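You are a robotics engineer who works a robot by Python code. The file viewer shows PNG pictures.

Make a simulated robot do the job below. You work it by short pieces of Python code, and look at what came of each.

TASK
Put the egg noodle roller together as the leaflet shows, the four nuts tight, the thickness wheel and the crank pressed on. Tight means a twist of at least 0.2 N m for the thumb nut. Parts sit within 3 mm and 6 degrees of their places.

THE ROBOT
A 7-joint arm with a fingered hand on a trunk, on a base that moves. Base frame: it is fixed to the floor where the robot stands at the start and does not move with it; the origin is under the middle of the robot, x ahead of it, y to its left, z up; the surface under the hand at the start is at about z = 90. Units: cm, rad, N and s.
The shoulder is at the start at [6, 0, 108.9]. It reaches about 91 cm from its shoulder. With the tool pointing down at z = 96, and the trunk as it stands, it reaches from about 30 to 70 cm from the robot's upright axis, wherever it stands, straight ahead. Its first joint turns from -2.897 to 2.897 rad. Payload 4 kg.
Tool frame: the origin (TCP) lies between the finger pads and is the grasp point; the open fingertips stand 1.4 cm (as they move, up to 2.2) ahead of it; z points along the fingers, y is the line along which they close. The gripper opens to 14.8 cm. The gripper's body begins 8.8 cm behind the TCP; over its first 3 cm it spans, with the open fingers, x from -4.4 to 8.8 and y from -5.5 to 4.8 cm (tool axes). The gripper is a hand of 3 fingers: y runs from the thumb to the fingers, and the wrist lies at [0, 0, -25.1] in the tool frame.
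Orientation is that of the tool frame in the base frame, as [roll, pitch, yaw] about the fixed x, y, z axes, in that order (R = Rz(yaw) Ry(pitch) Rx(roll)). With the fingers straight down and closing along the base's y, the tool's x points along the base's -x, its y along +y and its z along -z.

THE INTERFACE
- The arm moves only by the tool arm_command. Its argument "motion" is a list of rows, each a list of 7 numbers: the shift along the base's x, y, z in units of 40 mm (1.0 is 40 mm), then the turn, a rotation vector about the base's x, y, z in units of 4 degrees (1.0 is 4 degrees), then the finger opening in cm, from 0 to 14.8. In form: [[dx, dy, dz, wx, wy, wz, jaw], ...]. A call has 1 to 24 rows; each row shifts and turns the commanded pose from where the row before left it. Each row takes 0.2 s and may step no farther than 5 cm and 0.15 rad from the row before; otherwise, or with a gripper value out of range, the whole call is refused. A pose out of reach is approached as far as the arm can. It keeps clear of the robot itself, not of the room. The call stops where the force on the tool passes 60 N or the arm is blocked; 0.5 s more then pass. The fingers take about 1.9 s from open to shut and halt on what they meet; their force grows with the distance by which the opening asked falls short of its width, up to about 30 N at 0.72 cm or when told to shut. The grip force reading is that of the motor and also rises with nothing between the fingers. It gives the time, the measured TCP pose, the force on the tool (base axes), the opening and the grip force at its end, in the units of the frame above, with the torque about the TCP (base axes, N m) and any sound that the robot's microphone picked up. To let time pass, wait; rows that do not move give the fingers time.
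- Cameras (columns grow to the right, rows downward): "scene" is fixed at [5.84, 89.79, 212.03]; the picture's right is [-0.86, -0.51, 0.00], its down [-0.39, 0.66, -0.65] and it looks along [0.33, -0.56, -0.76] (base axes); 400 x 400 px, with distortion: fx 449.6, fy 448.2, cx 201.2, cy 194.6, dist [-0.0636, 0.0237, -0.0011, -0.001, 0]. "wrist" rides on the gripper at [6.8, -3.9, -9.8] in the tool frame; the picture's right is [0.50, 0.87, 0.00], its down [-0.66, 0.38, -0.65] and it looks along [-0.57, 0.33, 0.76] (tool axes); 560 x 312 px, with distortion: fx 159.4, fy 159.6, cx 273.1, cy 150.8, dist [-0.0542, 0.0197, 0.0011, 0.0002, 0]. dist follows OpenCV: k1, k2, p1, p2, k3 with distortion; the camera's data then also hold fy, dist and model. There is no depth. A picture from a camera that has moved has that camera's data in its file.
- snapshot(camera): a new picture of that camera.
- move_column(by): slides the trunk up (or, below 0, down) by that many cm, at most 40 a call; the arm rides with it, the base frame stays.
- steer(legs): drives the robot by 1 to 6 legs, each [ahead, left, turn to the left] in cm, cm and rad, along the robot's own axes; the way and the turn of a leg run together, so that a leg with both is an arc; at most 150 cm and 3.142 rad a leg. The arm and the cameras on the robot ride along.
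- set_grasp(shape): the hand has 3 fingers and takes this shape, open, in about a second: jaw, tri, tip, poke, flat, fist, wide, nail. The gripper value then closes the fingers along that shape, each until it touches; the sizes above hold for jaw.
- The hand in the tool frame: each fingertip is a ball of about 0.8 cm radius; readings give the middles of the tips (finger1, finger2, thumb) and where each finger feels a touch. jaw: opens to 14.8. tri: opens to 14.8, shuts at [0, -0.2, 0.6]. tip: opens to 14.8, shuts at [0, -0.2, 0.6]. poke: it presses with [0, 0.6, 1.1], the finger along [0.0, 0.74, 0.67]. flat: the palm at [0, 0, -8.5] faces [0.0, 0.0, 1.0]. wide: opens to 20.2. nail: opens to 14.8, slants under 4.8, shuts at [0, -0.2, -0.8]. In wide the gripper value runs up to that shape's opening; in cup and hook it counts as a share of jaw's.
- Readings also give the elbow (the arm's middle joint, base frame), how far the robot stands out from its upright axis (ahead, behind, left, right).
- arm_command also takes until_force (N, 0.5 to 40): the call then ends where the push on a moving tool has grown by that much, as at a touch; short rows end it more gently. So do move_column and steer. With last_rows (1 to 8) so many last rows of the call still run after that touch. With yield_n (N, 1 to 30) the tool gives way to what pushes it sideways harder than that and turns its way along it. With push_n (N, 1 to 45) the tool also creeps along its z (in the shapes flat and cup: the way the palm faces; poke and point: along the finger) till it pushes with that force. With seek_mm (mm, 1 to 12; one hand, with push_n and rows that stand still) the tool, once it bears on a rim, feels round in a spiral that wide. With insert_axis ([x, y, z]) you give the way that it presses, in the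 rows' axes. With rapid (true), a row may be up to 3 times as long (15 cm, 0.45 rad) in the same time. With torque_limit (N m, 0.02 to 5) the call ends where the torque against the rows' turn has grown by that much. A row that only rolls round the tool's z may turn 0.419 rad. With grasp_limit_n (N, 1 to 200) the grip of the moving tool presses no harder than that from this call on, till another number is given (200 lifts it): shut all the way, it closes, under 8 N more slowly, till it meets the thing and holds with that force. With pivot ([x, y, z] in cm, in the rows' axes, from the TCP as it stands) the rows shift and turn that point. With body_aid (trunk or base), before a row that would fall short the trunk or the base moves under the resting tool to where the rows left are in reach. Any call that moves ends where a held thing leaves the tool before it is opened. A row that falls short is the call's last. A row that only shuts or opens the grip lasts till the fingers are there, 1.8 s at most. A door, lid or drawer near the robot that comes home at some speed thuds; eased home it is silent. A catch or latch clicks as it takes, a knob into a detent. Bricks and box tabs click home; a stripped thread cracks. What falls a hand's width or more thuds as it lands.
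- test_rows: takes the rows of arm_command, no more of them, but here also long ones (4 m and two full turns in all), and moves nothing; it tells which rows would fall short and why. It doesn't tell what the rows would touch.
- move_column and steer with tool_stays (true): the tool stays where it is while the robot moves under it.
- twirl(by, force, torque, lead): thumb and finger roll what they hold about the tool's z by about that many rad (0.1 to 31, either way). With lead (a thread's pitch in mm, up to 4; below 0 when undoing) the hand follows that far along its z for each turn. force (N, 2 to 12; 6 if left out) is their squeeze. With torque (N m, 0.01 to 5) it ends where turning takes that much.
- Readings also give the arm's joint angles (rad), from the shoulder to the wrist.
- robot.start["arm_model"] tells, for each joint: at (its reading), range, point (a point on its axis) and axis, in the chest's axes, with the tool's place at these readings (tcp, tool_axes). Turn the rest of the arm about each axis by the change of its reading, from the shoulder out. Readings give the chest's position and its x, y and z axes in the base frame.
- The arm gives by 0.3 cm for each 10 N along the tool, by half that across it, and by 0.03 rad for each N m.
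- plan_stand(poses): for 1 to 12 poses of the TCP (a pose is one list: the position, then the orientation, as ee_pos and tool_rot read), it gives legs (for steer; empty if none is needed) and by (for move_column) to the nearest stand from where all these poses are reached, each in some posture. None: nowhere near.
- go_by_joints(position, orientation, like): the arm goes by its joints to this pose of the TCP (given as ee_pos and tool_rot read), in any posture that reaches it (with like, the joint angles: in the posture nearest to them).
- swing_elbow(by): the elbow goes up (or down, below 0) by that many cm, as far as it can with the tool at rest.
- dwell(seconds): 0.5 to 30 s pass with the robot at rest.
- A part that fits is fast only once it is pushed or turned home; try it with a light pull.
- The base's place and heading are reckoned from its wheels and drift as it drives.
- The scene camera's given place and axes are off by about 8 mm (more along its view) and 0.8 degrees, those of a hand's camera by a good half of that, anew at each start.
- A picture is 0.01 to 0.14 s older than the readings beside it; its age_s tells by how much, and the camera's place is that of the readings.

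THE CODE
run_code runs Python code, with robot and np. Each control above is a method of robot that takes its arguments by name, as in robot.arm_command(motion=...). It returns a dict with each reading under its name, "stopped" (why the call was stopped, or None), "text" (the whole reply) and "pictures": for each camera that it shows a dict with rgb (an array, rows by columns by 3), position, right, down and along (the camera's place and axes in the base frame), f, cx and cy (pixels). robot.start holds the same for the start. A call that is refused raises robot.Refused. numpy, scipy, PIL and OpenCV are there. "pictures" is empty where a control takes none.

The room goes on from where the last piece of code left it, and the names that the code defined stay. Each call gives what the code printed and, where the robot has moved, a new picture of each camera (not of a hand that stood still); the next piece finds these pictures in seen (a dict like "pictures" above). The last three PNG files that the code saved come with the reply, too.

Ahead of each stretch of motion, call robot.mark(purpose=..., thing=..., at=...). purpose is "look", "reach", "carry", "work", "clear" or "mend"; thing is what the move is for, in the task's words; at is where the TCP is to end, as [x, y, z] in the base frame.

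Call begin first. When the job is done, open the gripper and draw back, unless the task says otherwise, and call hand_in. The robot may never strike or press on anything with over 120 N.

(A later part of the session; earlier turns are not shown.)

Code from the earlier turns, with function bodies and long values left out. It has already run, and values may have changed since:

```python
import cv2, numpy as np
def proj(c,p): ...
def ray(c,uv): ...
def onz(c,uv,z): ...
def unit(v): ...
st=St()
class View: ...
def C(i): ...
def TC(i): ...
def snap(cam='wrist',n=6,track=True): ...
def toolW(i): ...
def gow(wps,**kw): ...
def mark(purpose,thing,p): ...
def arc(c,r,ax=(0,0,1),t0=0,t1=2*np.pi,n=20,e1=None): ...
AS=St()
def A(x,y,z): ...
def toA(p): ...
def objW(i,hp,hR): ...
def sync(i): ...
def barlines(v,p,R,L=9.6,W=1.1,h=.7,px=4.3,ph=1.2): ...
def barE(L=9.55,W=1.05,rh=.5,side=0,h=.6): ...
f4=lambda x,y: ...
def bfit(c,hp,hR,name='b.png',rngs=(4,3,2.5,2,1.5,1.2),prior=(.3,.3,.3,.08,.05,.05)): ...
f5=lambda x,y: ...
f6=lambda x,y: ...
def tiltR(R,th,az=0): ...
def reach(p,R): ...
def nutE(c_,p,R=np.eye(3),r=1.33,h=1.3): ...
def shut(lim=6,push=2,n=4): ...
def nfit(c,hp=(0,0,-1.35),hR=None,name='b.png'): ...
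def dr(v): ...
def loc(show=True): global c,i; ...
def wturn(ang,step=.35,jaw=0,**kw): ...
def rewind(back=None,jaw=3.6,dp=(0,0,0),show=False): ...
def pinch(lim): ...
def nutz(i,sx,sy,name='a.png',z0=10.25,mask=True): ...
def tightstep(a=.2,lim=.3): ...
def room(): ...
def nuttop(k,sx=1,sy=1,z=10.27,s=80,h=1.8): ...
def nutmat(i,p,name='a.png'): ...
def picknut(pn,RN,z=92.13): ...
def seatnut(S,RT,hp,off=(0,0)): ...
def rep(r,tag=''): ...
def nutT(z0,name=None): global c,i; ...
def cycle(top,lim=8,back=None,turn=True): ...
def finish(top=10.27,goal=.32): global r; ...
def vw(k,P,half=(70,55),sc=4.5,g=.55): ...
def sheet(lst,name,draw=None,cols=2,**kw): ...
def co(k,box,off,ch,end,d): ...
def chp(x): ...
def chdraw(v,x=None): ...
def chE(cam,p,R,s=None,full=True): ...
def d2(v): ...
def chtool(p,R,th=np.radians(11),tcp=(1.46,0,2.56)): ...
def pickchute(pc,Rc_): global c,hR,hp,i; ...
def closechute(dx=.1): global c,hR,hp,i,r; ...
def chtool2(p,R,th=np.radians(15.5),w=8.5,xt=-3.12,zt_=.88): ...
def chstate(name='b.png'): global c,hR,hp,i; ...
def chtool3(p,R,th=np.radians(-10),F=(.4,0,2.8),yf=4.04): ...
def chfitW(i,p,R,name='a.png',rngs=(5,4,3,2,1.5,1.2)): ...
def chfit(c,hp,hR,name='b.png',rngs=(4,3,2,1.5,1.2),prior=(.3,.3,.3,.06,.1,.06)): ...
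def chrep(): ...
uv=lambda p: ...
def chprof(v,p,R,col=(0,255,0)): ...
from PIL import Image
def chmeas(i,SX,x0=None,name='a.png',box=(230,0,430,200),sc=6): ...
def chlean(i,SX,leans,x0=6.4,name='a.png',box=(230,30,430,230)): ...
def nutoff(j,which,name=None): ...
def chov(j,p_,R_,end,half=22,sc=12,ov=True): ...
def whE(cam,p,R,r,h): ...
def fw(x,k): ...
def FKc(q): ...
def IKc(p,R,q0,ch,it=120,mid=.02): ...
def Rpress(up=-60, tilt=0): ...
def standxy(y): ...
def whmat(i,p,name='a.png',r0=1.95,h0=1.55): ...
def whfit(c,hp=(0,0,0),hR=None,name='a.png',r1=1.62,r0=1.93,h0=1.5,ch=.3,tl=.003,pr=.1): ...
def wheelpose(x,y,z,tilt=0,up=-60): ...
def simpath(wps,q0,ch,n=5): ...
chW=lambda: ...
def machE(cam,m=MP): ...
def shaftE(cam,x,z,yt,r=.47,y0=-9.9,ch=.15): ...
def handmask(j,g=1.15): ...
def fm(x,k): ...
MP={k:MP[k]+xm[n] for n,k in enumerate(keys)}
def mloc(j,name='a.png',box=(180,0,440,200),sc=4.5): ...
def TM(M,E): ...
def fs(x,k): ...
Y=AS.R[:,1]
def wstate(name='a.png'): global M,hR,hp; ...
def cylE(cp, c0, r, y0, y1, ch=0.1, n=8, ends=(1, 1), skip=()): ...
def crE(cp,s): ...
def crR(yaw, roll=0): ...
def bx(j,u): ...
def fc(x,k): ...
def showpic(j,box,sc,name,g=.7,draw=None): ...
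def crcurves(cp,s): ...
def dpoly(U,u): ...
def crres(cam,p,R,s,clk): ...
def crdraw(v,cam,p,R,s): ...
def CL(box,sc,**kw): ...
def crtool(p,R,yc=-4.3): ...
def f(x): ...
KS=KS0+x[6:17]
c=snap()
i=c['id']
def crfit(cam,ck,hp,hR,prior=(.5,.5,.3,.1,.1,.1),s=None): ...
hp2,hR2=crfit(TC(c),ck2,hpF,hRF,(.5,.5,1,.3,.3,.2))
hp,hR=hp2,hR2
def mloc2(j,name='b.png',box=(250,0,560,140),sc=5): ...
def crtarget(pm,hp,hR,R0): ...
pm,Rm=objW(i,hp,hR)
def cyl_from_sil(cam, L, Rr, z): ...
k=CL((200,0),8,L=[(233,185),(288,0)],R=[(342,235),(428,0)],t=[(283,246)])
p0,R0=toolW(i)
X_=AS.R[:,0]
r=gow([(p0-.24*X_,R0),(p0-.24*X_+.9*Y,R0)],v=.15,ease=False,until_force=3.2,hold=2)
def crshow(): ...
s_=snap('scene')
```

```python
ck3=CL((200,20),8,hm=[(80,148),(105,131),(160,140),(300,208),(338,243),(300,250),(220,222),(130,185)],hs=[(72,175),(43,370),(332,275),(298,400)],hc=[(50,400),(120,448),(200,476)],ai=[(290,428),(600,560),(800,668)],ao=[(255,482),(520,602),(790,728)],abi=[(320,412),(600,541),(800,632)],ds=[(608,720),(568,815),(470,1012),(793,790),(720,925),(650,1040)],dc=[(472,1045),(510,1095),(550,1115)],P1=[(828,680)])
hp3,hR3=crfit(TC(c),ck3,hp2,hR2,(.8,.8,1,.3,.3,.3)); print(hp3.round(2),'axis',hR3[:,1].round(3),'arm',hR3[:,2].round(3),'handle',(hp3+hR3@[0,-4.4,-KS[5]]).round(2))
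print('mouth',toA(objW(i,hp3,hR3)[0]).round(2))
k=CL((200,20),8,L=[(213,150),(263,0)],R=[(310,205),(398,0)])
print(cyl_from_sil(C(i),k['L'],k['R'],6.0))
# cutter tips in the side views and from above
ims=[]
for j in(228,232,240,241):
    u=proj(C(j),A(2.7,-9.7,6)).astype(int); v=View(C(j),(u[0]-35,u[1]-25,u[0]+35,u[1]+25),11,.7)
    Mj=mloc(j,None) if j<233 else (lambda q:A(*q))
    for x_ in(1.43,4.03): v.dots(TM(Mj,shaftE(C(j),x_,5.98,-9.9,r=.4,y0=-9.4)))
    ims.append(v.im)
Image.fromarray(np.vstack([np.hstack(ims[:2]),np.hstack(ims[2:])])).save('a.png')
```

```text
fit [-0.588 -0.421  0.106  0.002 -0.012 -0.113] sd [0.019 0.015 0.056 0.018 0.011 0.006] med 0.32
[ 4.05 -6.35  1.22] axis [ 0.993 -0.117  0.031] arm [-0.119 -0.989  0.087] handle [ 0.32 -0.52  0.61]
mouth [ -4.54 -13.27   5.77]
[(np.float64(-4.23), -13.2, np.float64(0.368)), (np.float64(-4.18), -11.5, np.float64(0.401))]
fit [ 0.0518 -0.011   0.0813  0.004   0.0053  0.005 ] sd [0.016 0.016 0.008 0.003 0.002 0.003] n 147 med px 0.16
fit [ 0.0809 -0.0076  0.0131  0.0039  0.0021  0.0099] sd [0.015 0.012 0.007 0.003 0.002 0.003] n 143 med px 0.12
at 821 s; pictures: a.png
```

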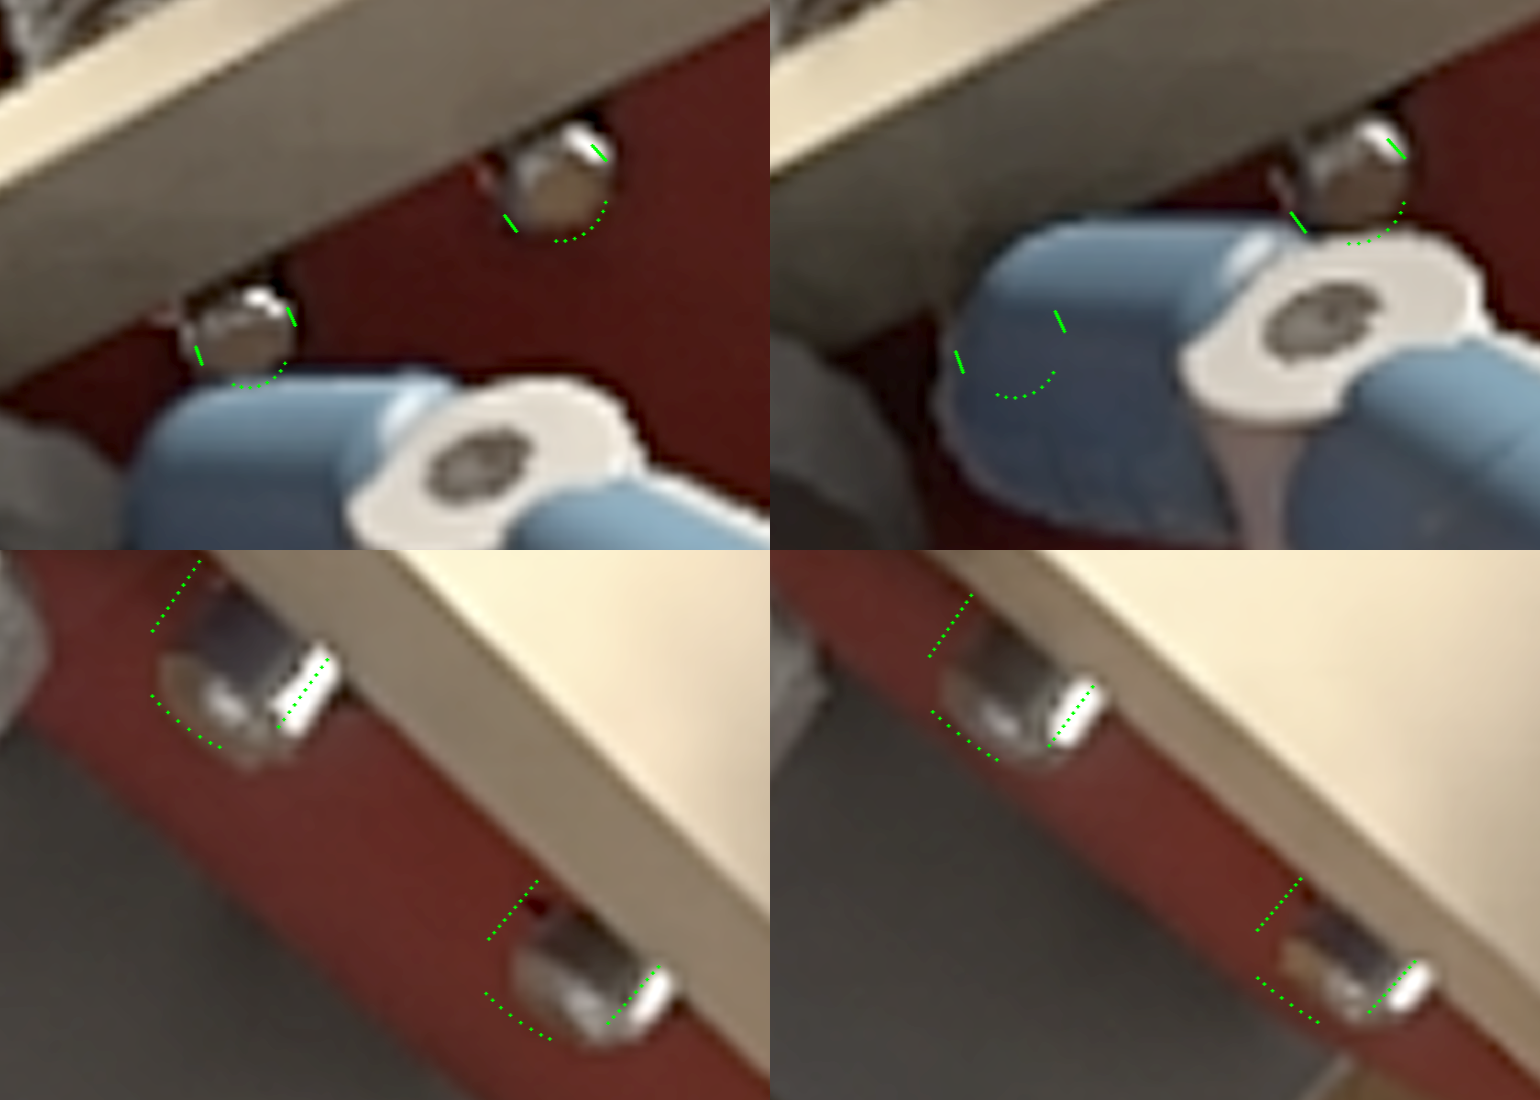

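```python
BX={}
def tile(specs,name,sc=20,h=16,g=.6,draw=None):
    ims=[]
    for n,(j,P) in enumerate(specs):
        u=proj(C(j),A(*P)).astype(int); b=(u[0]-h,max(u[1]-h,0),u[0]+h,max(u[1]-h,0)+2*h); BX[(name,n)]=b
        v=View(C(j),b,sc,g)
        if draw: draw(v,j)
        ims.append(v.im)
    Image.fromarray(np.vstack([np.hstack(ims[:2]),np.hstack(ims[2:])])).save(name)
tile([(232,(-4.2,-12.2,6)),(232,(4.05,-9.7,6)),(228,(1.4,-9.7,6)),(228,(4.05,-9.7,6))],'a.png')
tile([(240,(-4.2,-12.4,6)),(240,(4.2,-9.7,6)),(240,(1.6,-9.7,6)),(241,(4.2,-9.7,6))],'b.png'); print(BX)
```

```text
{('a.png', 0): (np.int64(239), np.int64(146), np.int64(271), np.int64(178)), ('a.png', 1): (np.int64(329), np.int64(88), np.int64(361), np.int64(120)), ('a.png', 2): (np.int64(294), np.int64(93), np.int64(326), np.int64(125)), ('a.png', 3): (np.int64(323), np.int64(79), np.int64(355), np.int64(111)), ('b.png', 0): (np.int64(223), 0, np.int64(255), 32), ('b.png', 1): (np.int64(369), np.int64(35), np.int64(401), np.int64(67)), ('b.png', 2): (np.int64(339), np.int64(8), np.int64(371), np.int64(40)), ('b.png', 3): (np.int64(358), np.int64(51), np.int64(390), np.int64(83))}
at 821 s; pictures: a.png, b.png
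```

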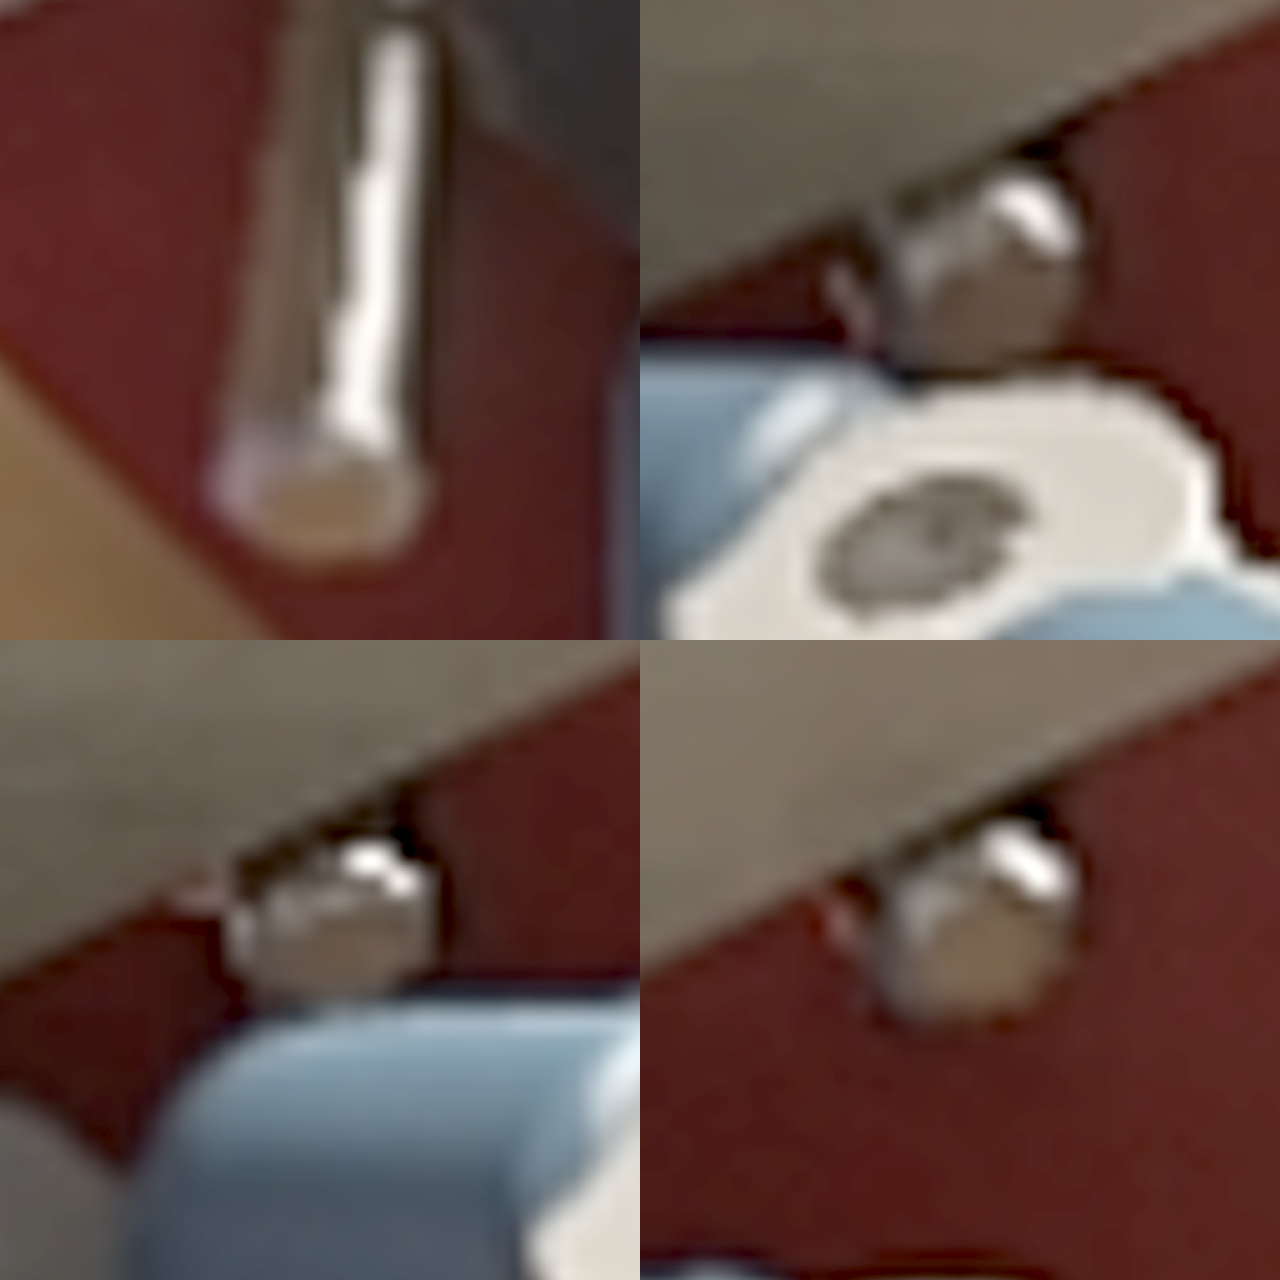

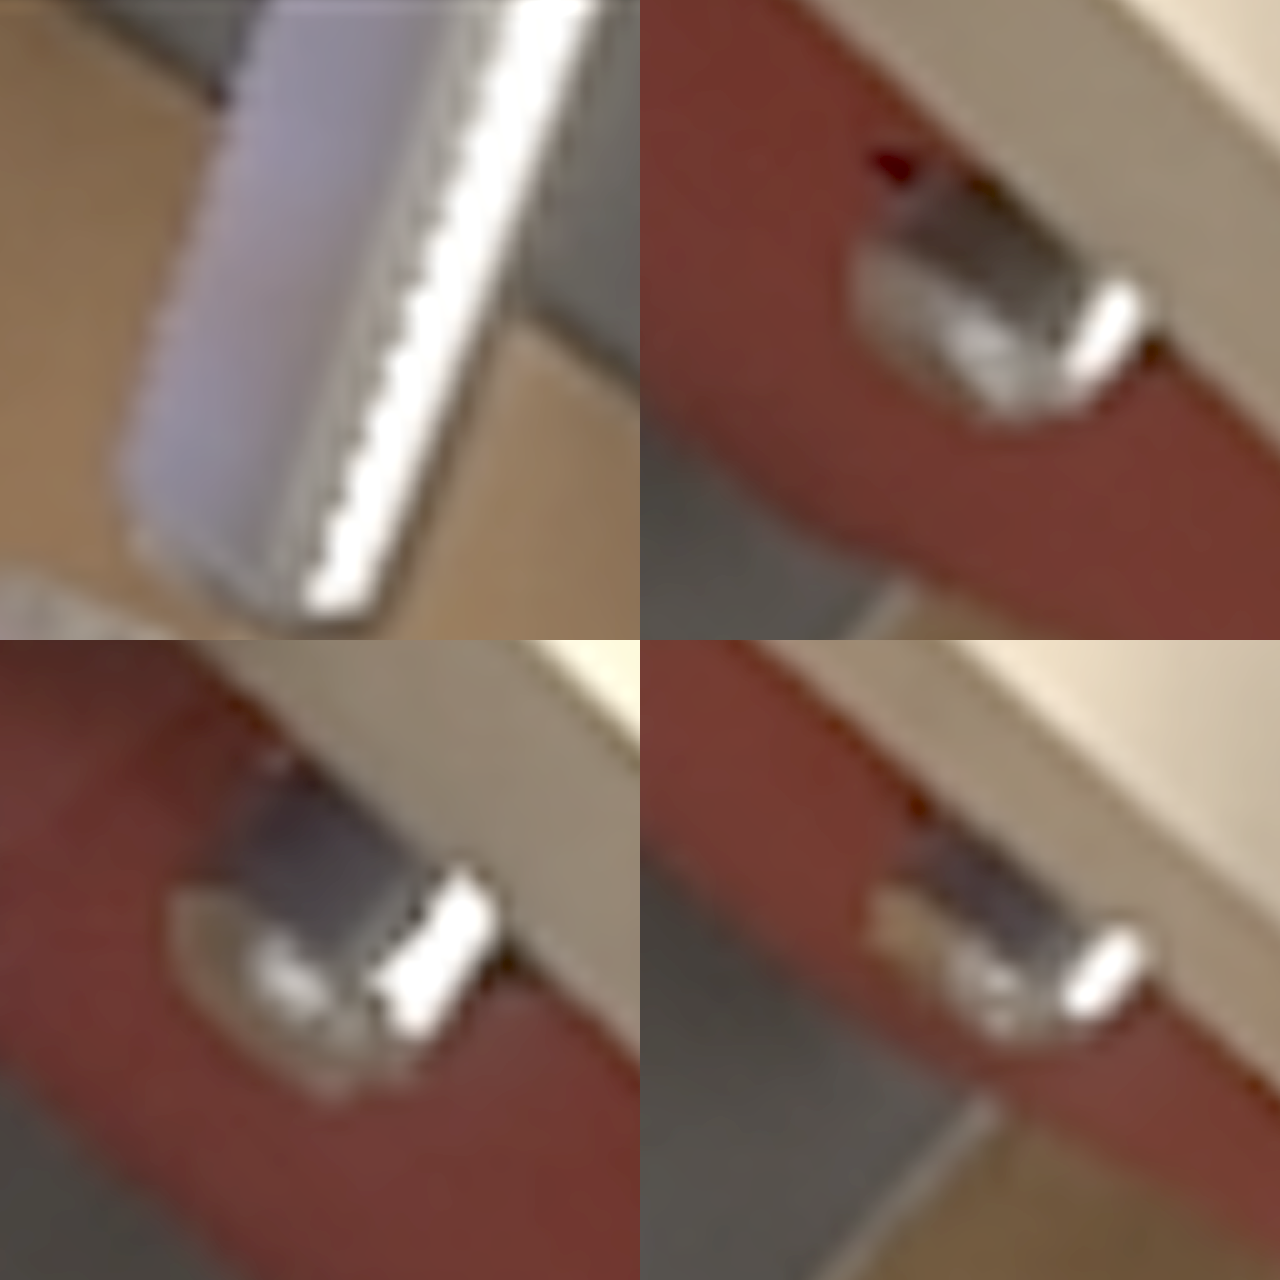

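```python
sync(i); p0,R0=toolW(i)
mark('mend','crank',p0-.3*Y)
r=gow([(p0-.3*Y+.1*X_+[0,0,.2],R0)],v=.1,ease=False,hold=3); print(r['fingertips'])
def crshow(hp_,hR_):
    loc()
    v=View(TC(c),(200,20,320,170),8,.7); v.save('a.png'); crdraw(v,TC(c),hp_,hR_,KS); v.save('c.png')
    View(TC(c),(203,20,258,65),22,.7).save('b.png')
    print('F',(AS.R.T@np.array(st.r.get('mean force',st.r['force']))).round(1))
crshow(hp3,hR3)
```

```text
t 822.1 pos [44.16, -10.39, 98.92] rot [-3.132, -0.023, 1.065] F [-1.0, 0.1, 0.0] T [-0.01, 0.0, 0.03] w 2.06 g 9.1 stop None
   | mean force: [-0.45, -0.15, -0.24]
   | touch: [[0.65, 0.36, 0.82], [-0.87, 0.47, 0.63], [-0.02, -1.49, 0.62]]
   | joints allow a turn about the tool's z of: [3.84, -3.142]
[[0.67, 0.77, 0.24], [-0.96, 0.9, 0.17], [0.08, -1.9, 0.63]]
pic 243 wrist
leaf 243 23 [ 0.09 -0.01]
dp [-0.034  0.008 -0.031 -0.001  0.    -0.   ] stand [-0.405 -0.243  0.005] tool [  1.92 -17.65   7.05]
F [-0.3 -0.3 -0.2]
at 822 s; pictures: scene, wrist, a.png, c.png, b.png
```

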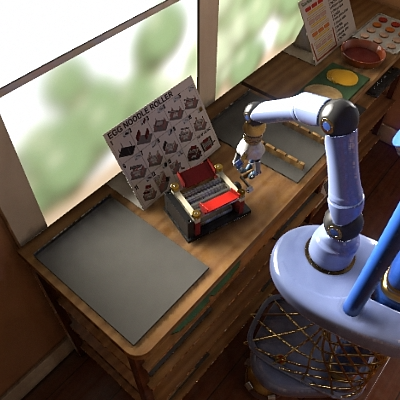

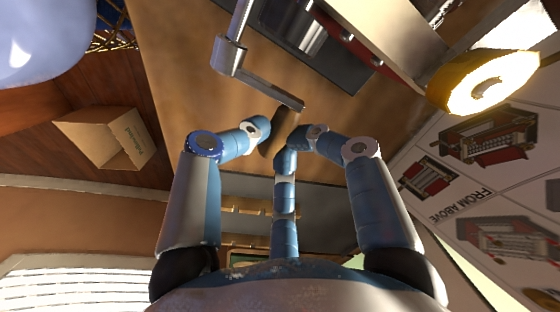

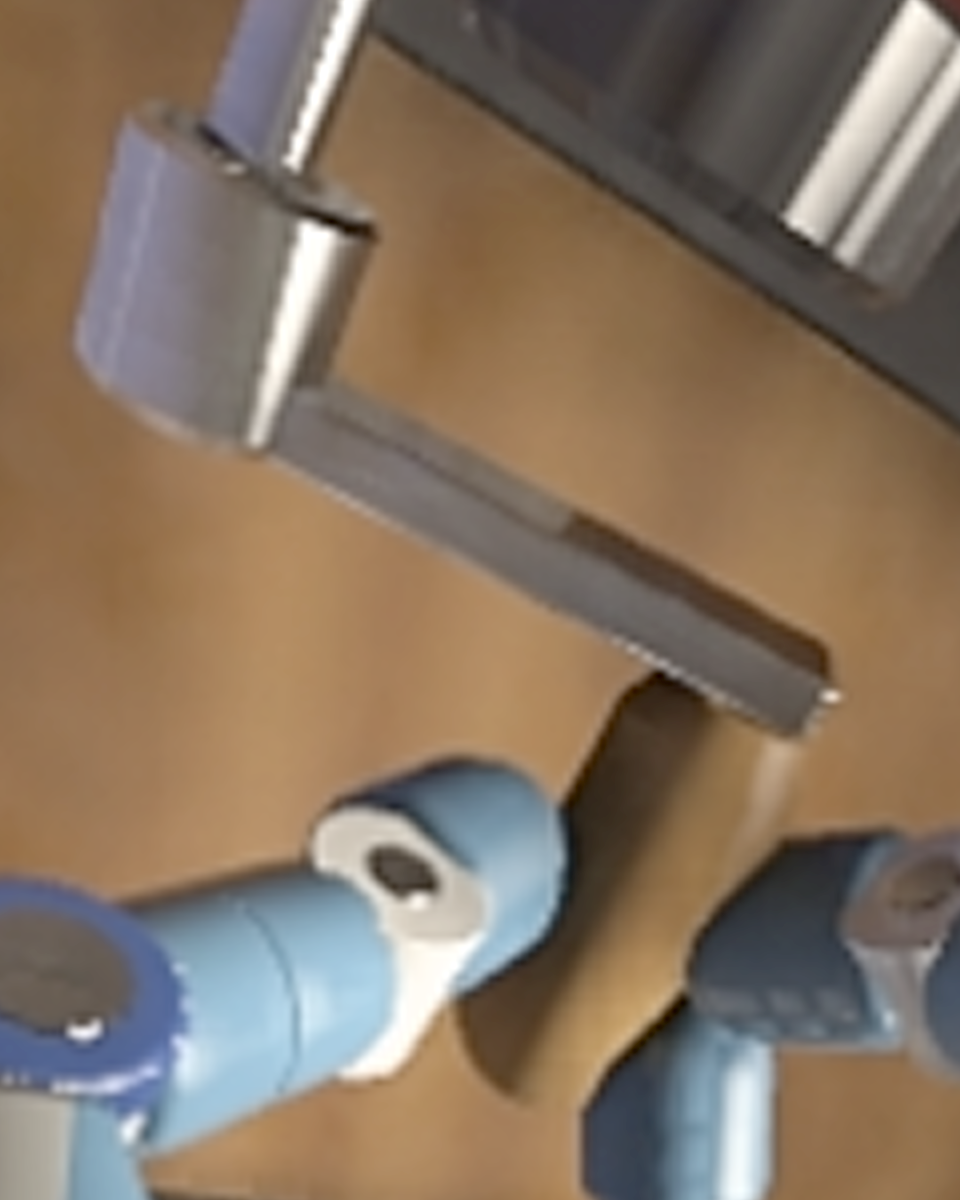

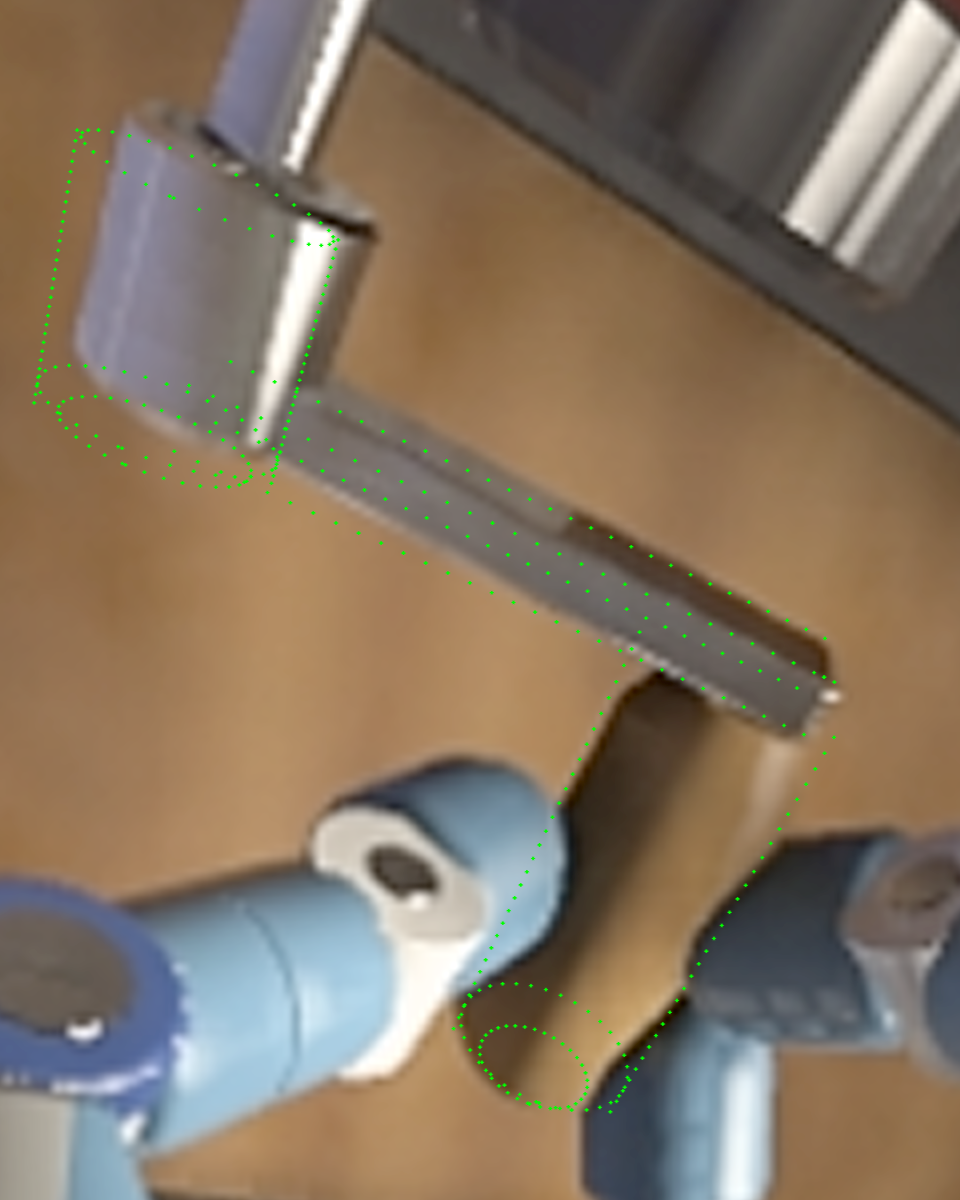

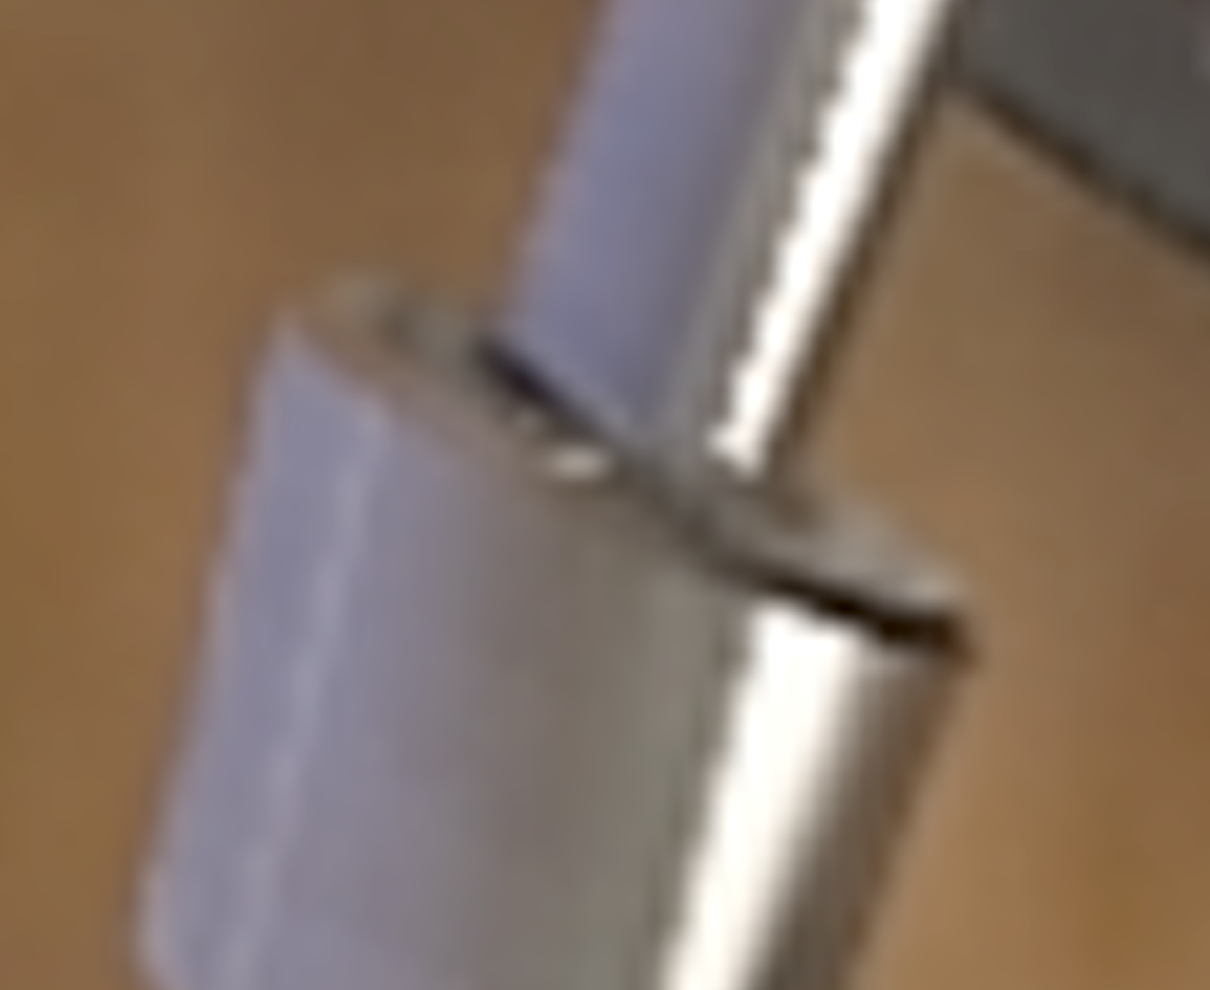

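```python
ck4=CL((200,20),8,hm=[(125,116),(150,100),(340,192),(377,230),(345,230),(290,203),(170,155)],hs=[(117,145),(77,325),(368,255),(327,380)],hc=[(82,362),(150,415),(230,446)],ai=[(312,403),(565,535),(810,685)],ao=[(275,457),(540,595),(795,738)],abi=[(345,390),(572,512),(810,638)],ds=[(612,715),(565,810),(458,1010),(800,795),(715,920),(650,1035)],dc=[(462,1040),(495,1088),(530,1105)],P1=[(832,696)])
hp4,hR4=crfit(TC(c),ck4,hp3,hR3,(.8,.8,1,.3,.3,.3)); print(hp4.round(2),'axis',hR4[:,1].round(3),'arm',hR4[:,2].round(3),'handle',(hp4+hR4@[0,-4.4,-KS[5]]).round(2))
pm,Rm=objW(i,hp4,hR4); print('mouth',toA(pm).round(2),(AS.R.T@Rm[:,1]).round(3))
k=CL((200,20),8,L=[(213,110),(250,0)],R=[(308,160),(375,0)])
print(cyl_from_sil(C(i),k['L'],k['R'],toA(pm)[2]))
```

```text
fit [ 0.245  0.185  0.291 -0.055  0.006  0.047] sd [0.019 0.015 0.058 0.018 0.012 0.006] med 0.34
[ 4.29 -6.17  1.51] axis [ 0.997 -0.068  0.031] arm [-0.072 -0.987  0.142] handle [ 0.29 -0.56  0.61]
mouth [ -4.24 -13.3    5.7 ] [-0.064  0.998 -0.007]
[(np.float64(-4.29), -13.2, np.float64(0.367)), (np.float64(-4.25), -11.5, np.float64(0.393))]
at 822 s; pictures: none, as the robot has not moved
```

```python
sync(i); p0,R0=toolW(i)
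pI,RI=crtarget(pm+[0,0,-.05]-.0*X_,hp4,hR4,R0)
mark('work','crank',pI+1.2*Y)
r=gow([(pI+.08*Y,RI),(pI+.45*Y,RI)],v=.1,w=.02,ease=False,hold=3,until_force=3.2); print(r['fingertips'])
crshow(hp4,hR4)
```

```text
t 824.8 pos [43.8, -10.4, 98.73] rot [-3.128, -0.024, 1.009] F [0.0, -0.5, 0.1] T [0.03, 0.02, 0.11] w 2.01 g 9.5 stop stopped in row 11: the force on the tool changed by as much as was asked; the commanded pose now lies on the row's line, as far along as the tool got
   | mean force: [-0.71, -3.1, -0.97]
   | touch: [[0.82, 0.27, 0.72], [-0.88, 0.47, 0.69], [-0.05, -1.46, 0.74]]
   | joints allow a turn about the tool's z of: [2.967, -3.316]
   | stopped in row 11: the force on the tool changed by as much as was asked; the commanded pose now lies on the row's line, as far along as the tool got
[[0.76, 0.76, 0.31], [-0.96, 0.9, 0.17], [0.08, -1.9, 0.63]]
pic 244 wrist
leaf 244 21 [ 0.06 -0.07]
dp [-0.045 -0.001  0.015  0.    -0.001  0.   ] stand [-0.422 -0.243  0.005] tool [  1.61 -17.72   7.  ]
F [ 0.8 -3.1 -1. ]
at 825 s; pictures: scene, wrist, a.png, c.png, b.png
```

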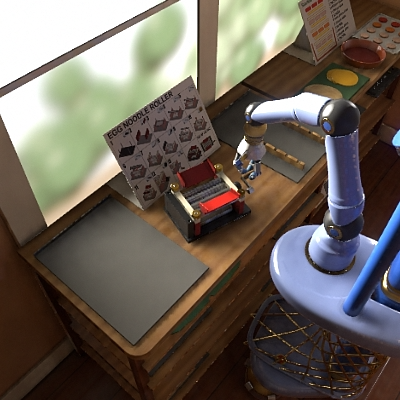

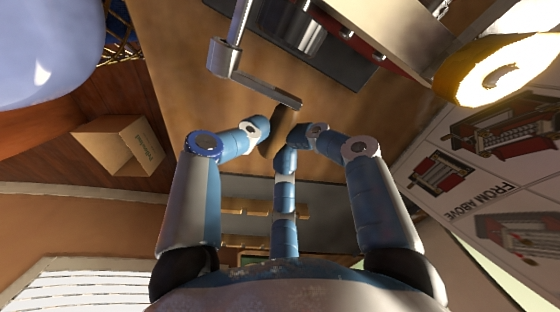

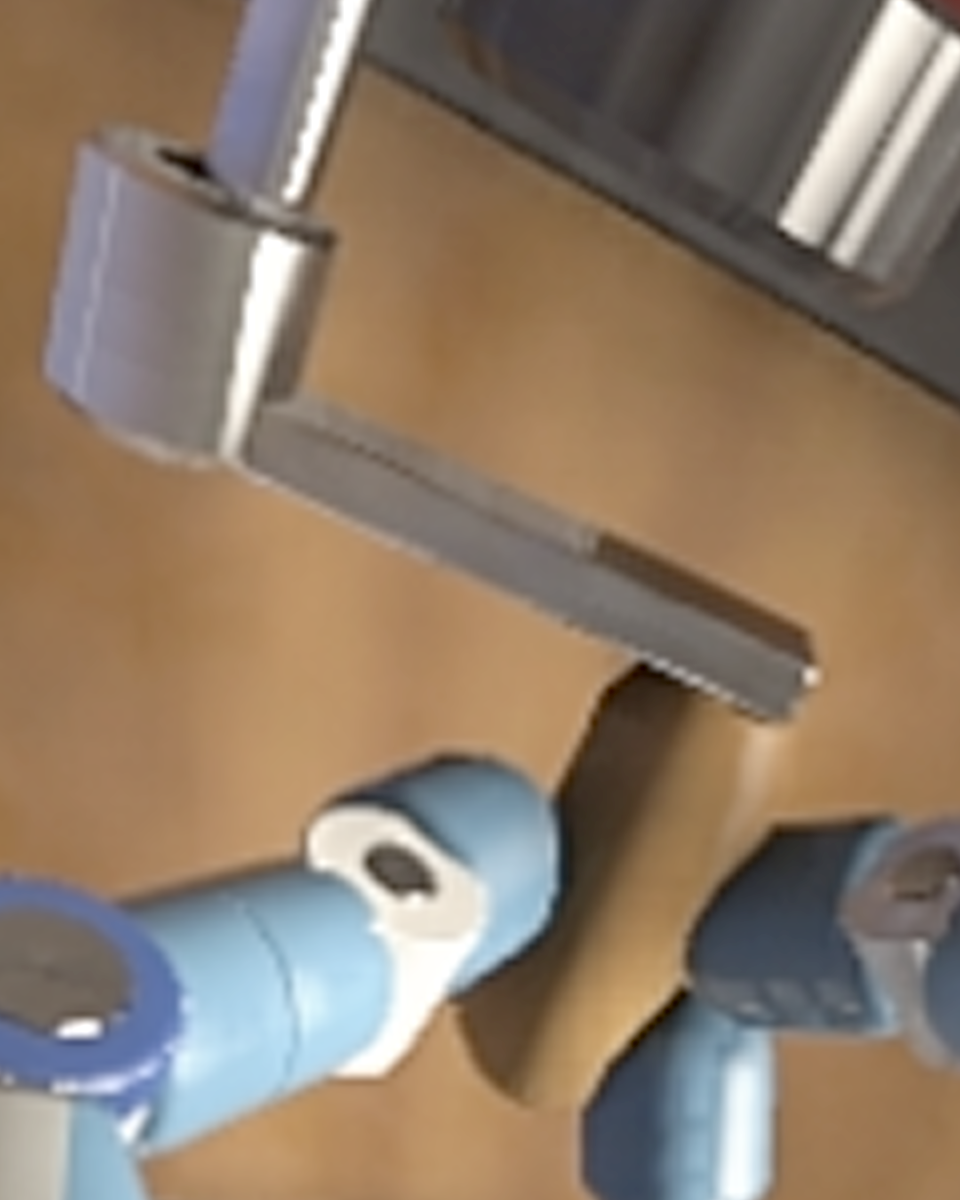

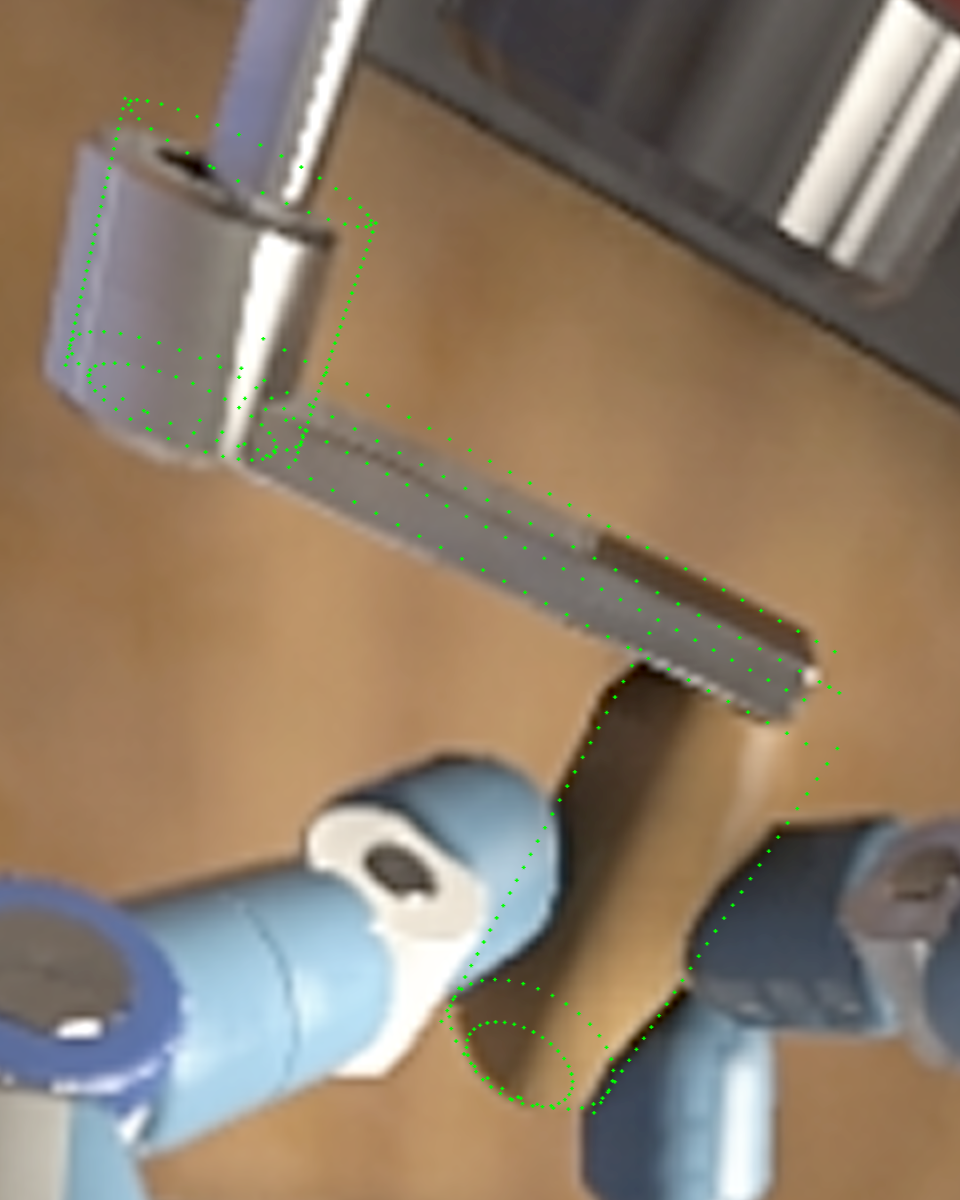

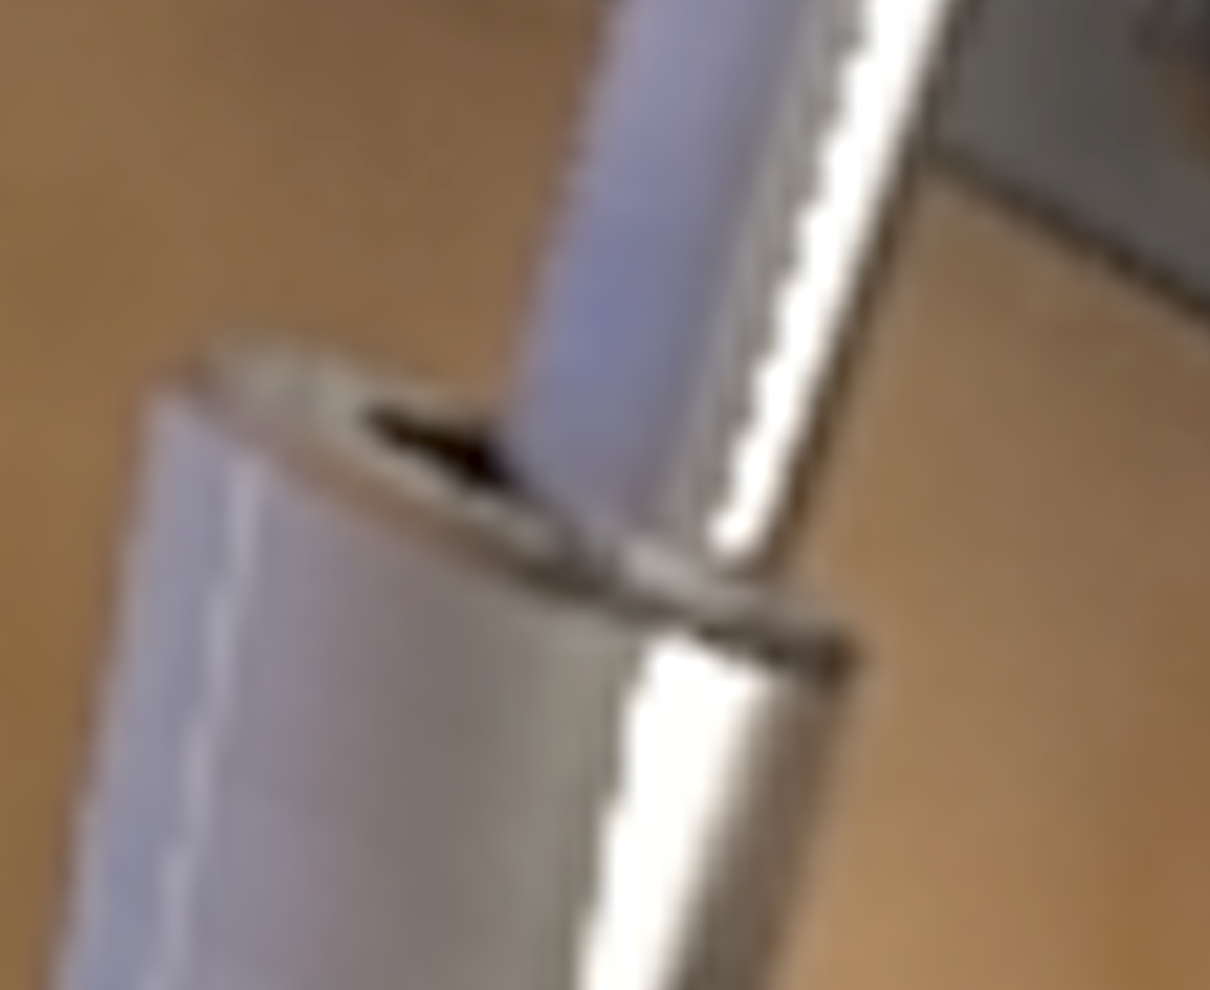

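```python
ck5=CL((200,20),8,hm=[(82,143),(112,125),(160,135),(300,205),(335,235),(300,242),(220,218),(130,180)],hs=[(73,175),(46,355),(328,270),(298,390)],hc=[(52,385),(120,440),(195,465)],ai=[(290,420),(590,553),(790,668)],ao=[(248,472),(520,598),(775,722)],abi=[(320,408),(598,533),(795,627)],ds=[(595,710),(556,805),(455,1005),(778,785),(700,915),(645,1030)],dc=[(458,1035),(492,1085),(530,1105)],P1=[(812,676)])
hp5,hR5=crfit(TC(c),ck5,hp4,hR4,(.8,.8,1,.3,.3,.3)); pm,Rm=objW(i,hp5,hR5); print(hp5.round(2),'mouth',toA(pm).round(2),(AS.R.T@Rm[:,1]).round(3))
# camera height from the near nut
ci=C(i); pn=A(AS.hx,-AS.hy,10.27); v=View(ci,(400,0,560,140),7,.8); v.circ(pn,1.38,col=(0,255,0)); v.circ(A(AS.hx,-AS.hy,10.55),.33,col=(0,255,0)); v.circ(A(AS.hx,-AS.hy,9.0),1.38,col=(0,255,255)); v.dots(machE(ci,MP)); v.save('a.png')
v=View(ci,(225,0,345,90),9,.6); v.dots(arc(A(-1.55,-11.45,5.95),1.775,ax=Y,n=60)); v.dots(arc(A(-1.55,-11.25,5.95),1.976,ax=Y,n=60));v.dots(arc(A(-1.55,-9.9,5.95),1.976,ax=Y,n=60)); v.save('b.png')
```

```text
fit [-0.273 -0.248 -0.027  0.026  0.004 -0.043] sd [0.018 0.016 0.056 0.018 0.011 0.006] med 0.22
[ 4.02 -6.42  1.48] mouth [ -4.56 -13.26   5.73] [-0.048  0.999  0.002]
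at 825 s; pictures: a.png, b.png
```

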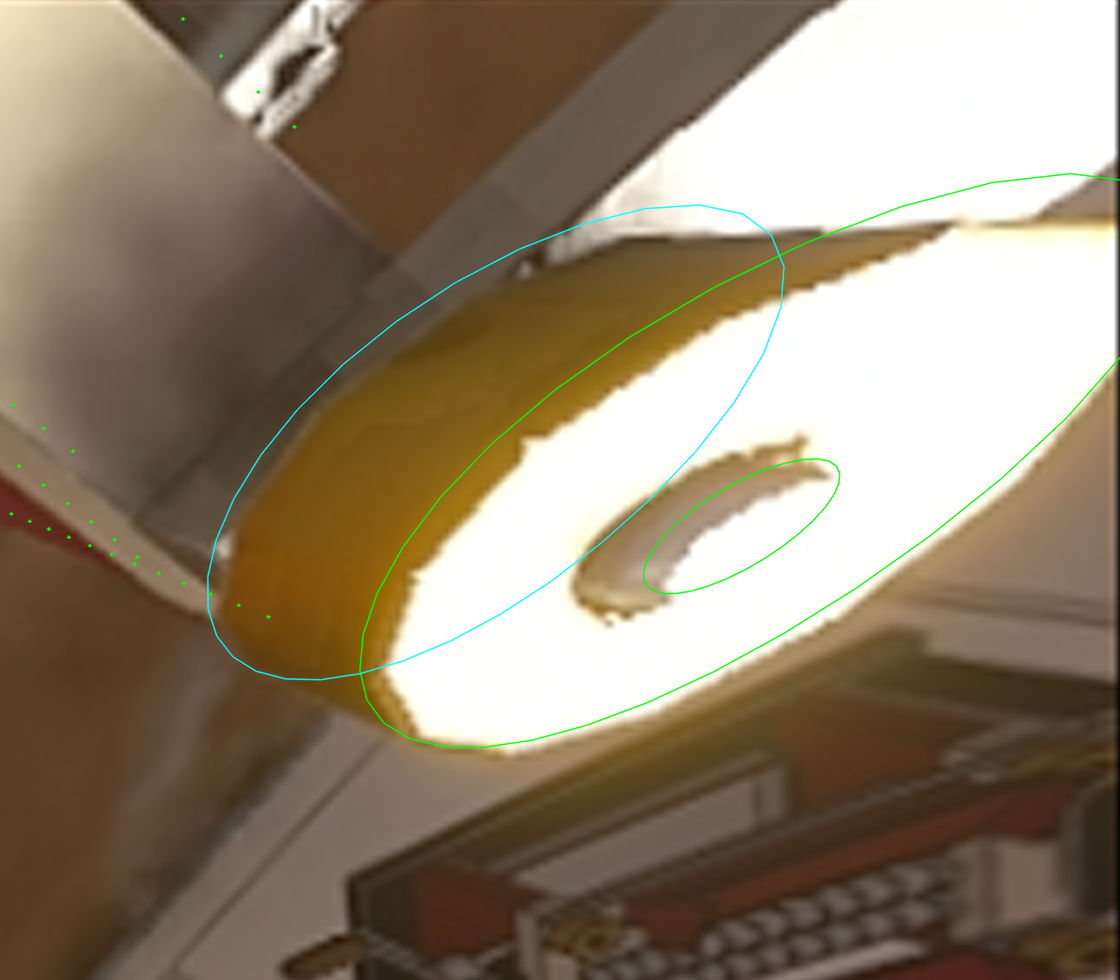

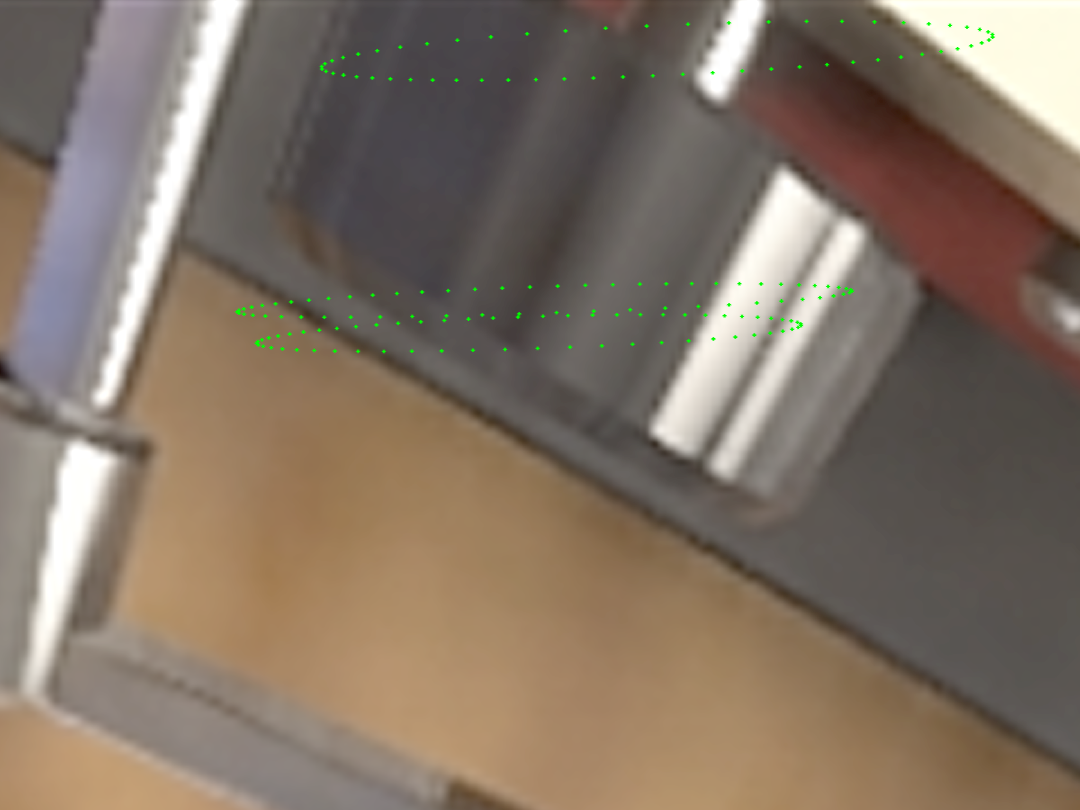

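```python
k=CL((225,0),9,L=[(272,200),(335,10)],R=[(800,490),(920,300)])
print('wheel',cyl_from_sil(ci,k['L'],k['R'],5.95))
def at_z(u,z): return toA(onz(ci,np.array(u),AS.o[2]+z)).round(2)
kk=CL((400,0),7,s=[(668,590),(826,470)],n=[(395,715),(415,578),(525,445),(712,328),(950,228)],cap=[(215,615)])
print('stud',at_z(kk['s'].mean(0),10.55),[at_z(u,10.27) for u in kk['n']],'cap corner',at_z(kk['cap'][0],MP['zc']),MP)
v=View(ci,(225,0,400,120),6.5,.6)
for y_,r_ in((-11.45,1.775),(-11.25,1.976),(-9.9,1.976)): v.dots(arc(A(-1.55,y_,5.95),r_,ax=Y,n=60,e1=X_))
v.dots(machE(ci,MP)); v.save('b.png')
```

```text
wheel [(np.float64(-1.46), -13.2, np.float64(1.866)), (np.float64(-1.42), -11.5, np.float64(1.915))]
stud [ 6.65 -8.5  10.55] [array([ 6.53, -9.83, 10.27]), array([ 5.68, -9.3 , 10.27]), array([ 5.4 , -8.65, 10.27]), array([ 5.57, -8.02, 10.27]), array([ 5.98, -7.46, 10.27])] cap corner [ 7.02 -9.62  8.08] {'zc': np.float64(8.076162717466774), 'yo': np.float64(-9.376752442715944), 'yi': np.float64(-7.571603898440293), 'xs': np.float64(7.7980754288640854), 'sh': np.float64(6.4762081849623545), 'bx': np.float64(8.36679444989428), 'by': np.float64(-12.572009043455031), 'bt': np.float64(-1.45)}
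at 825 s; pictures: b.png
```

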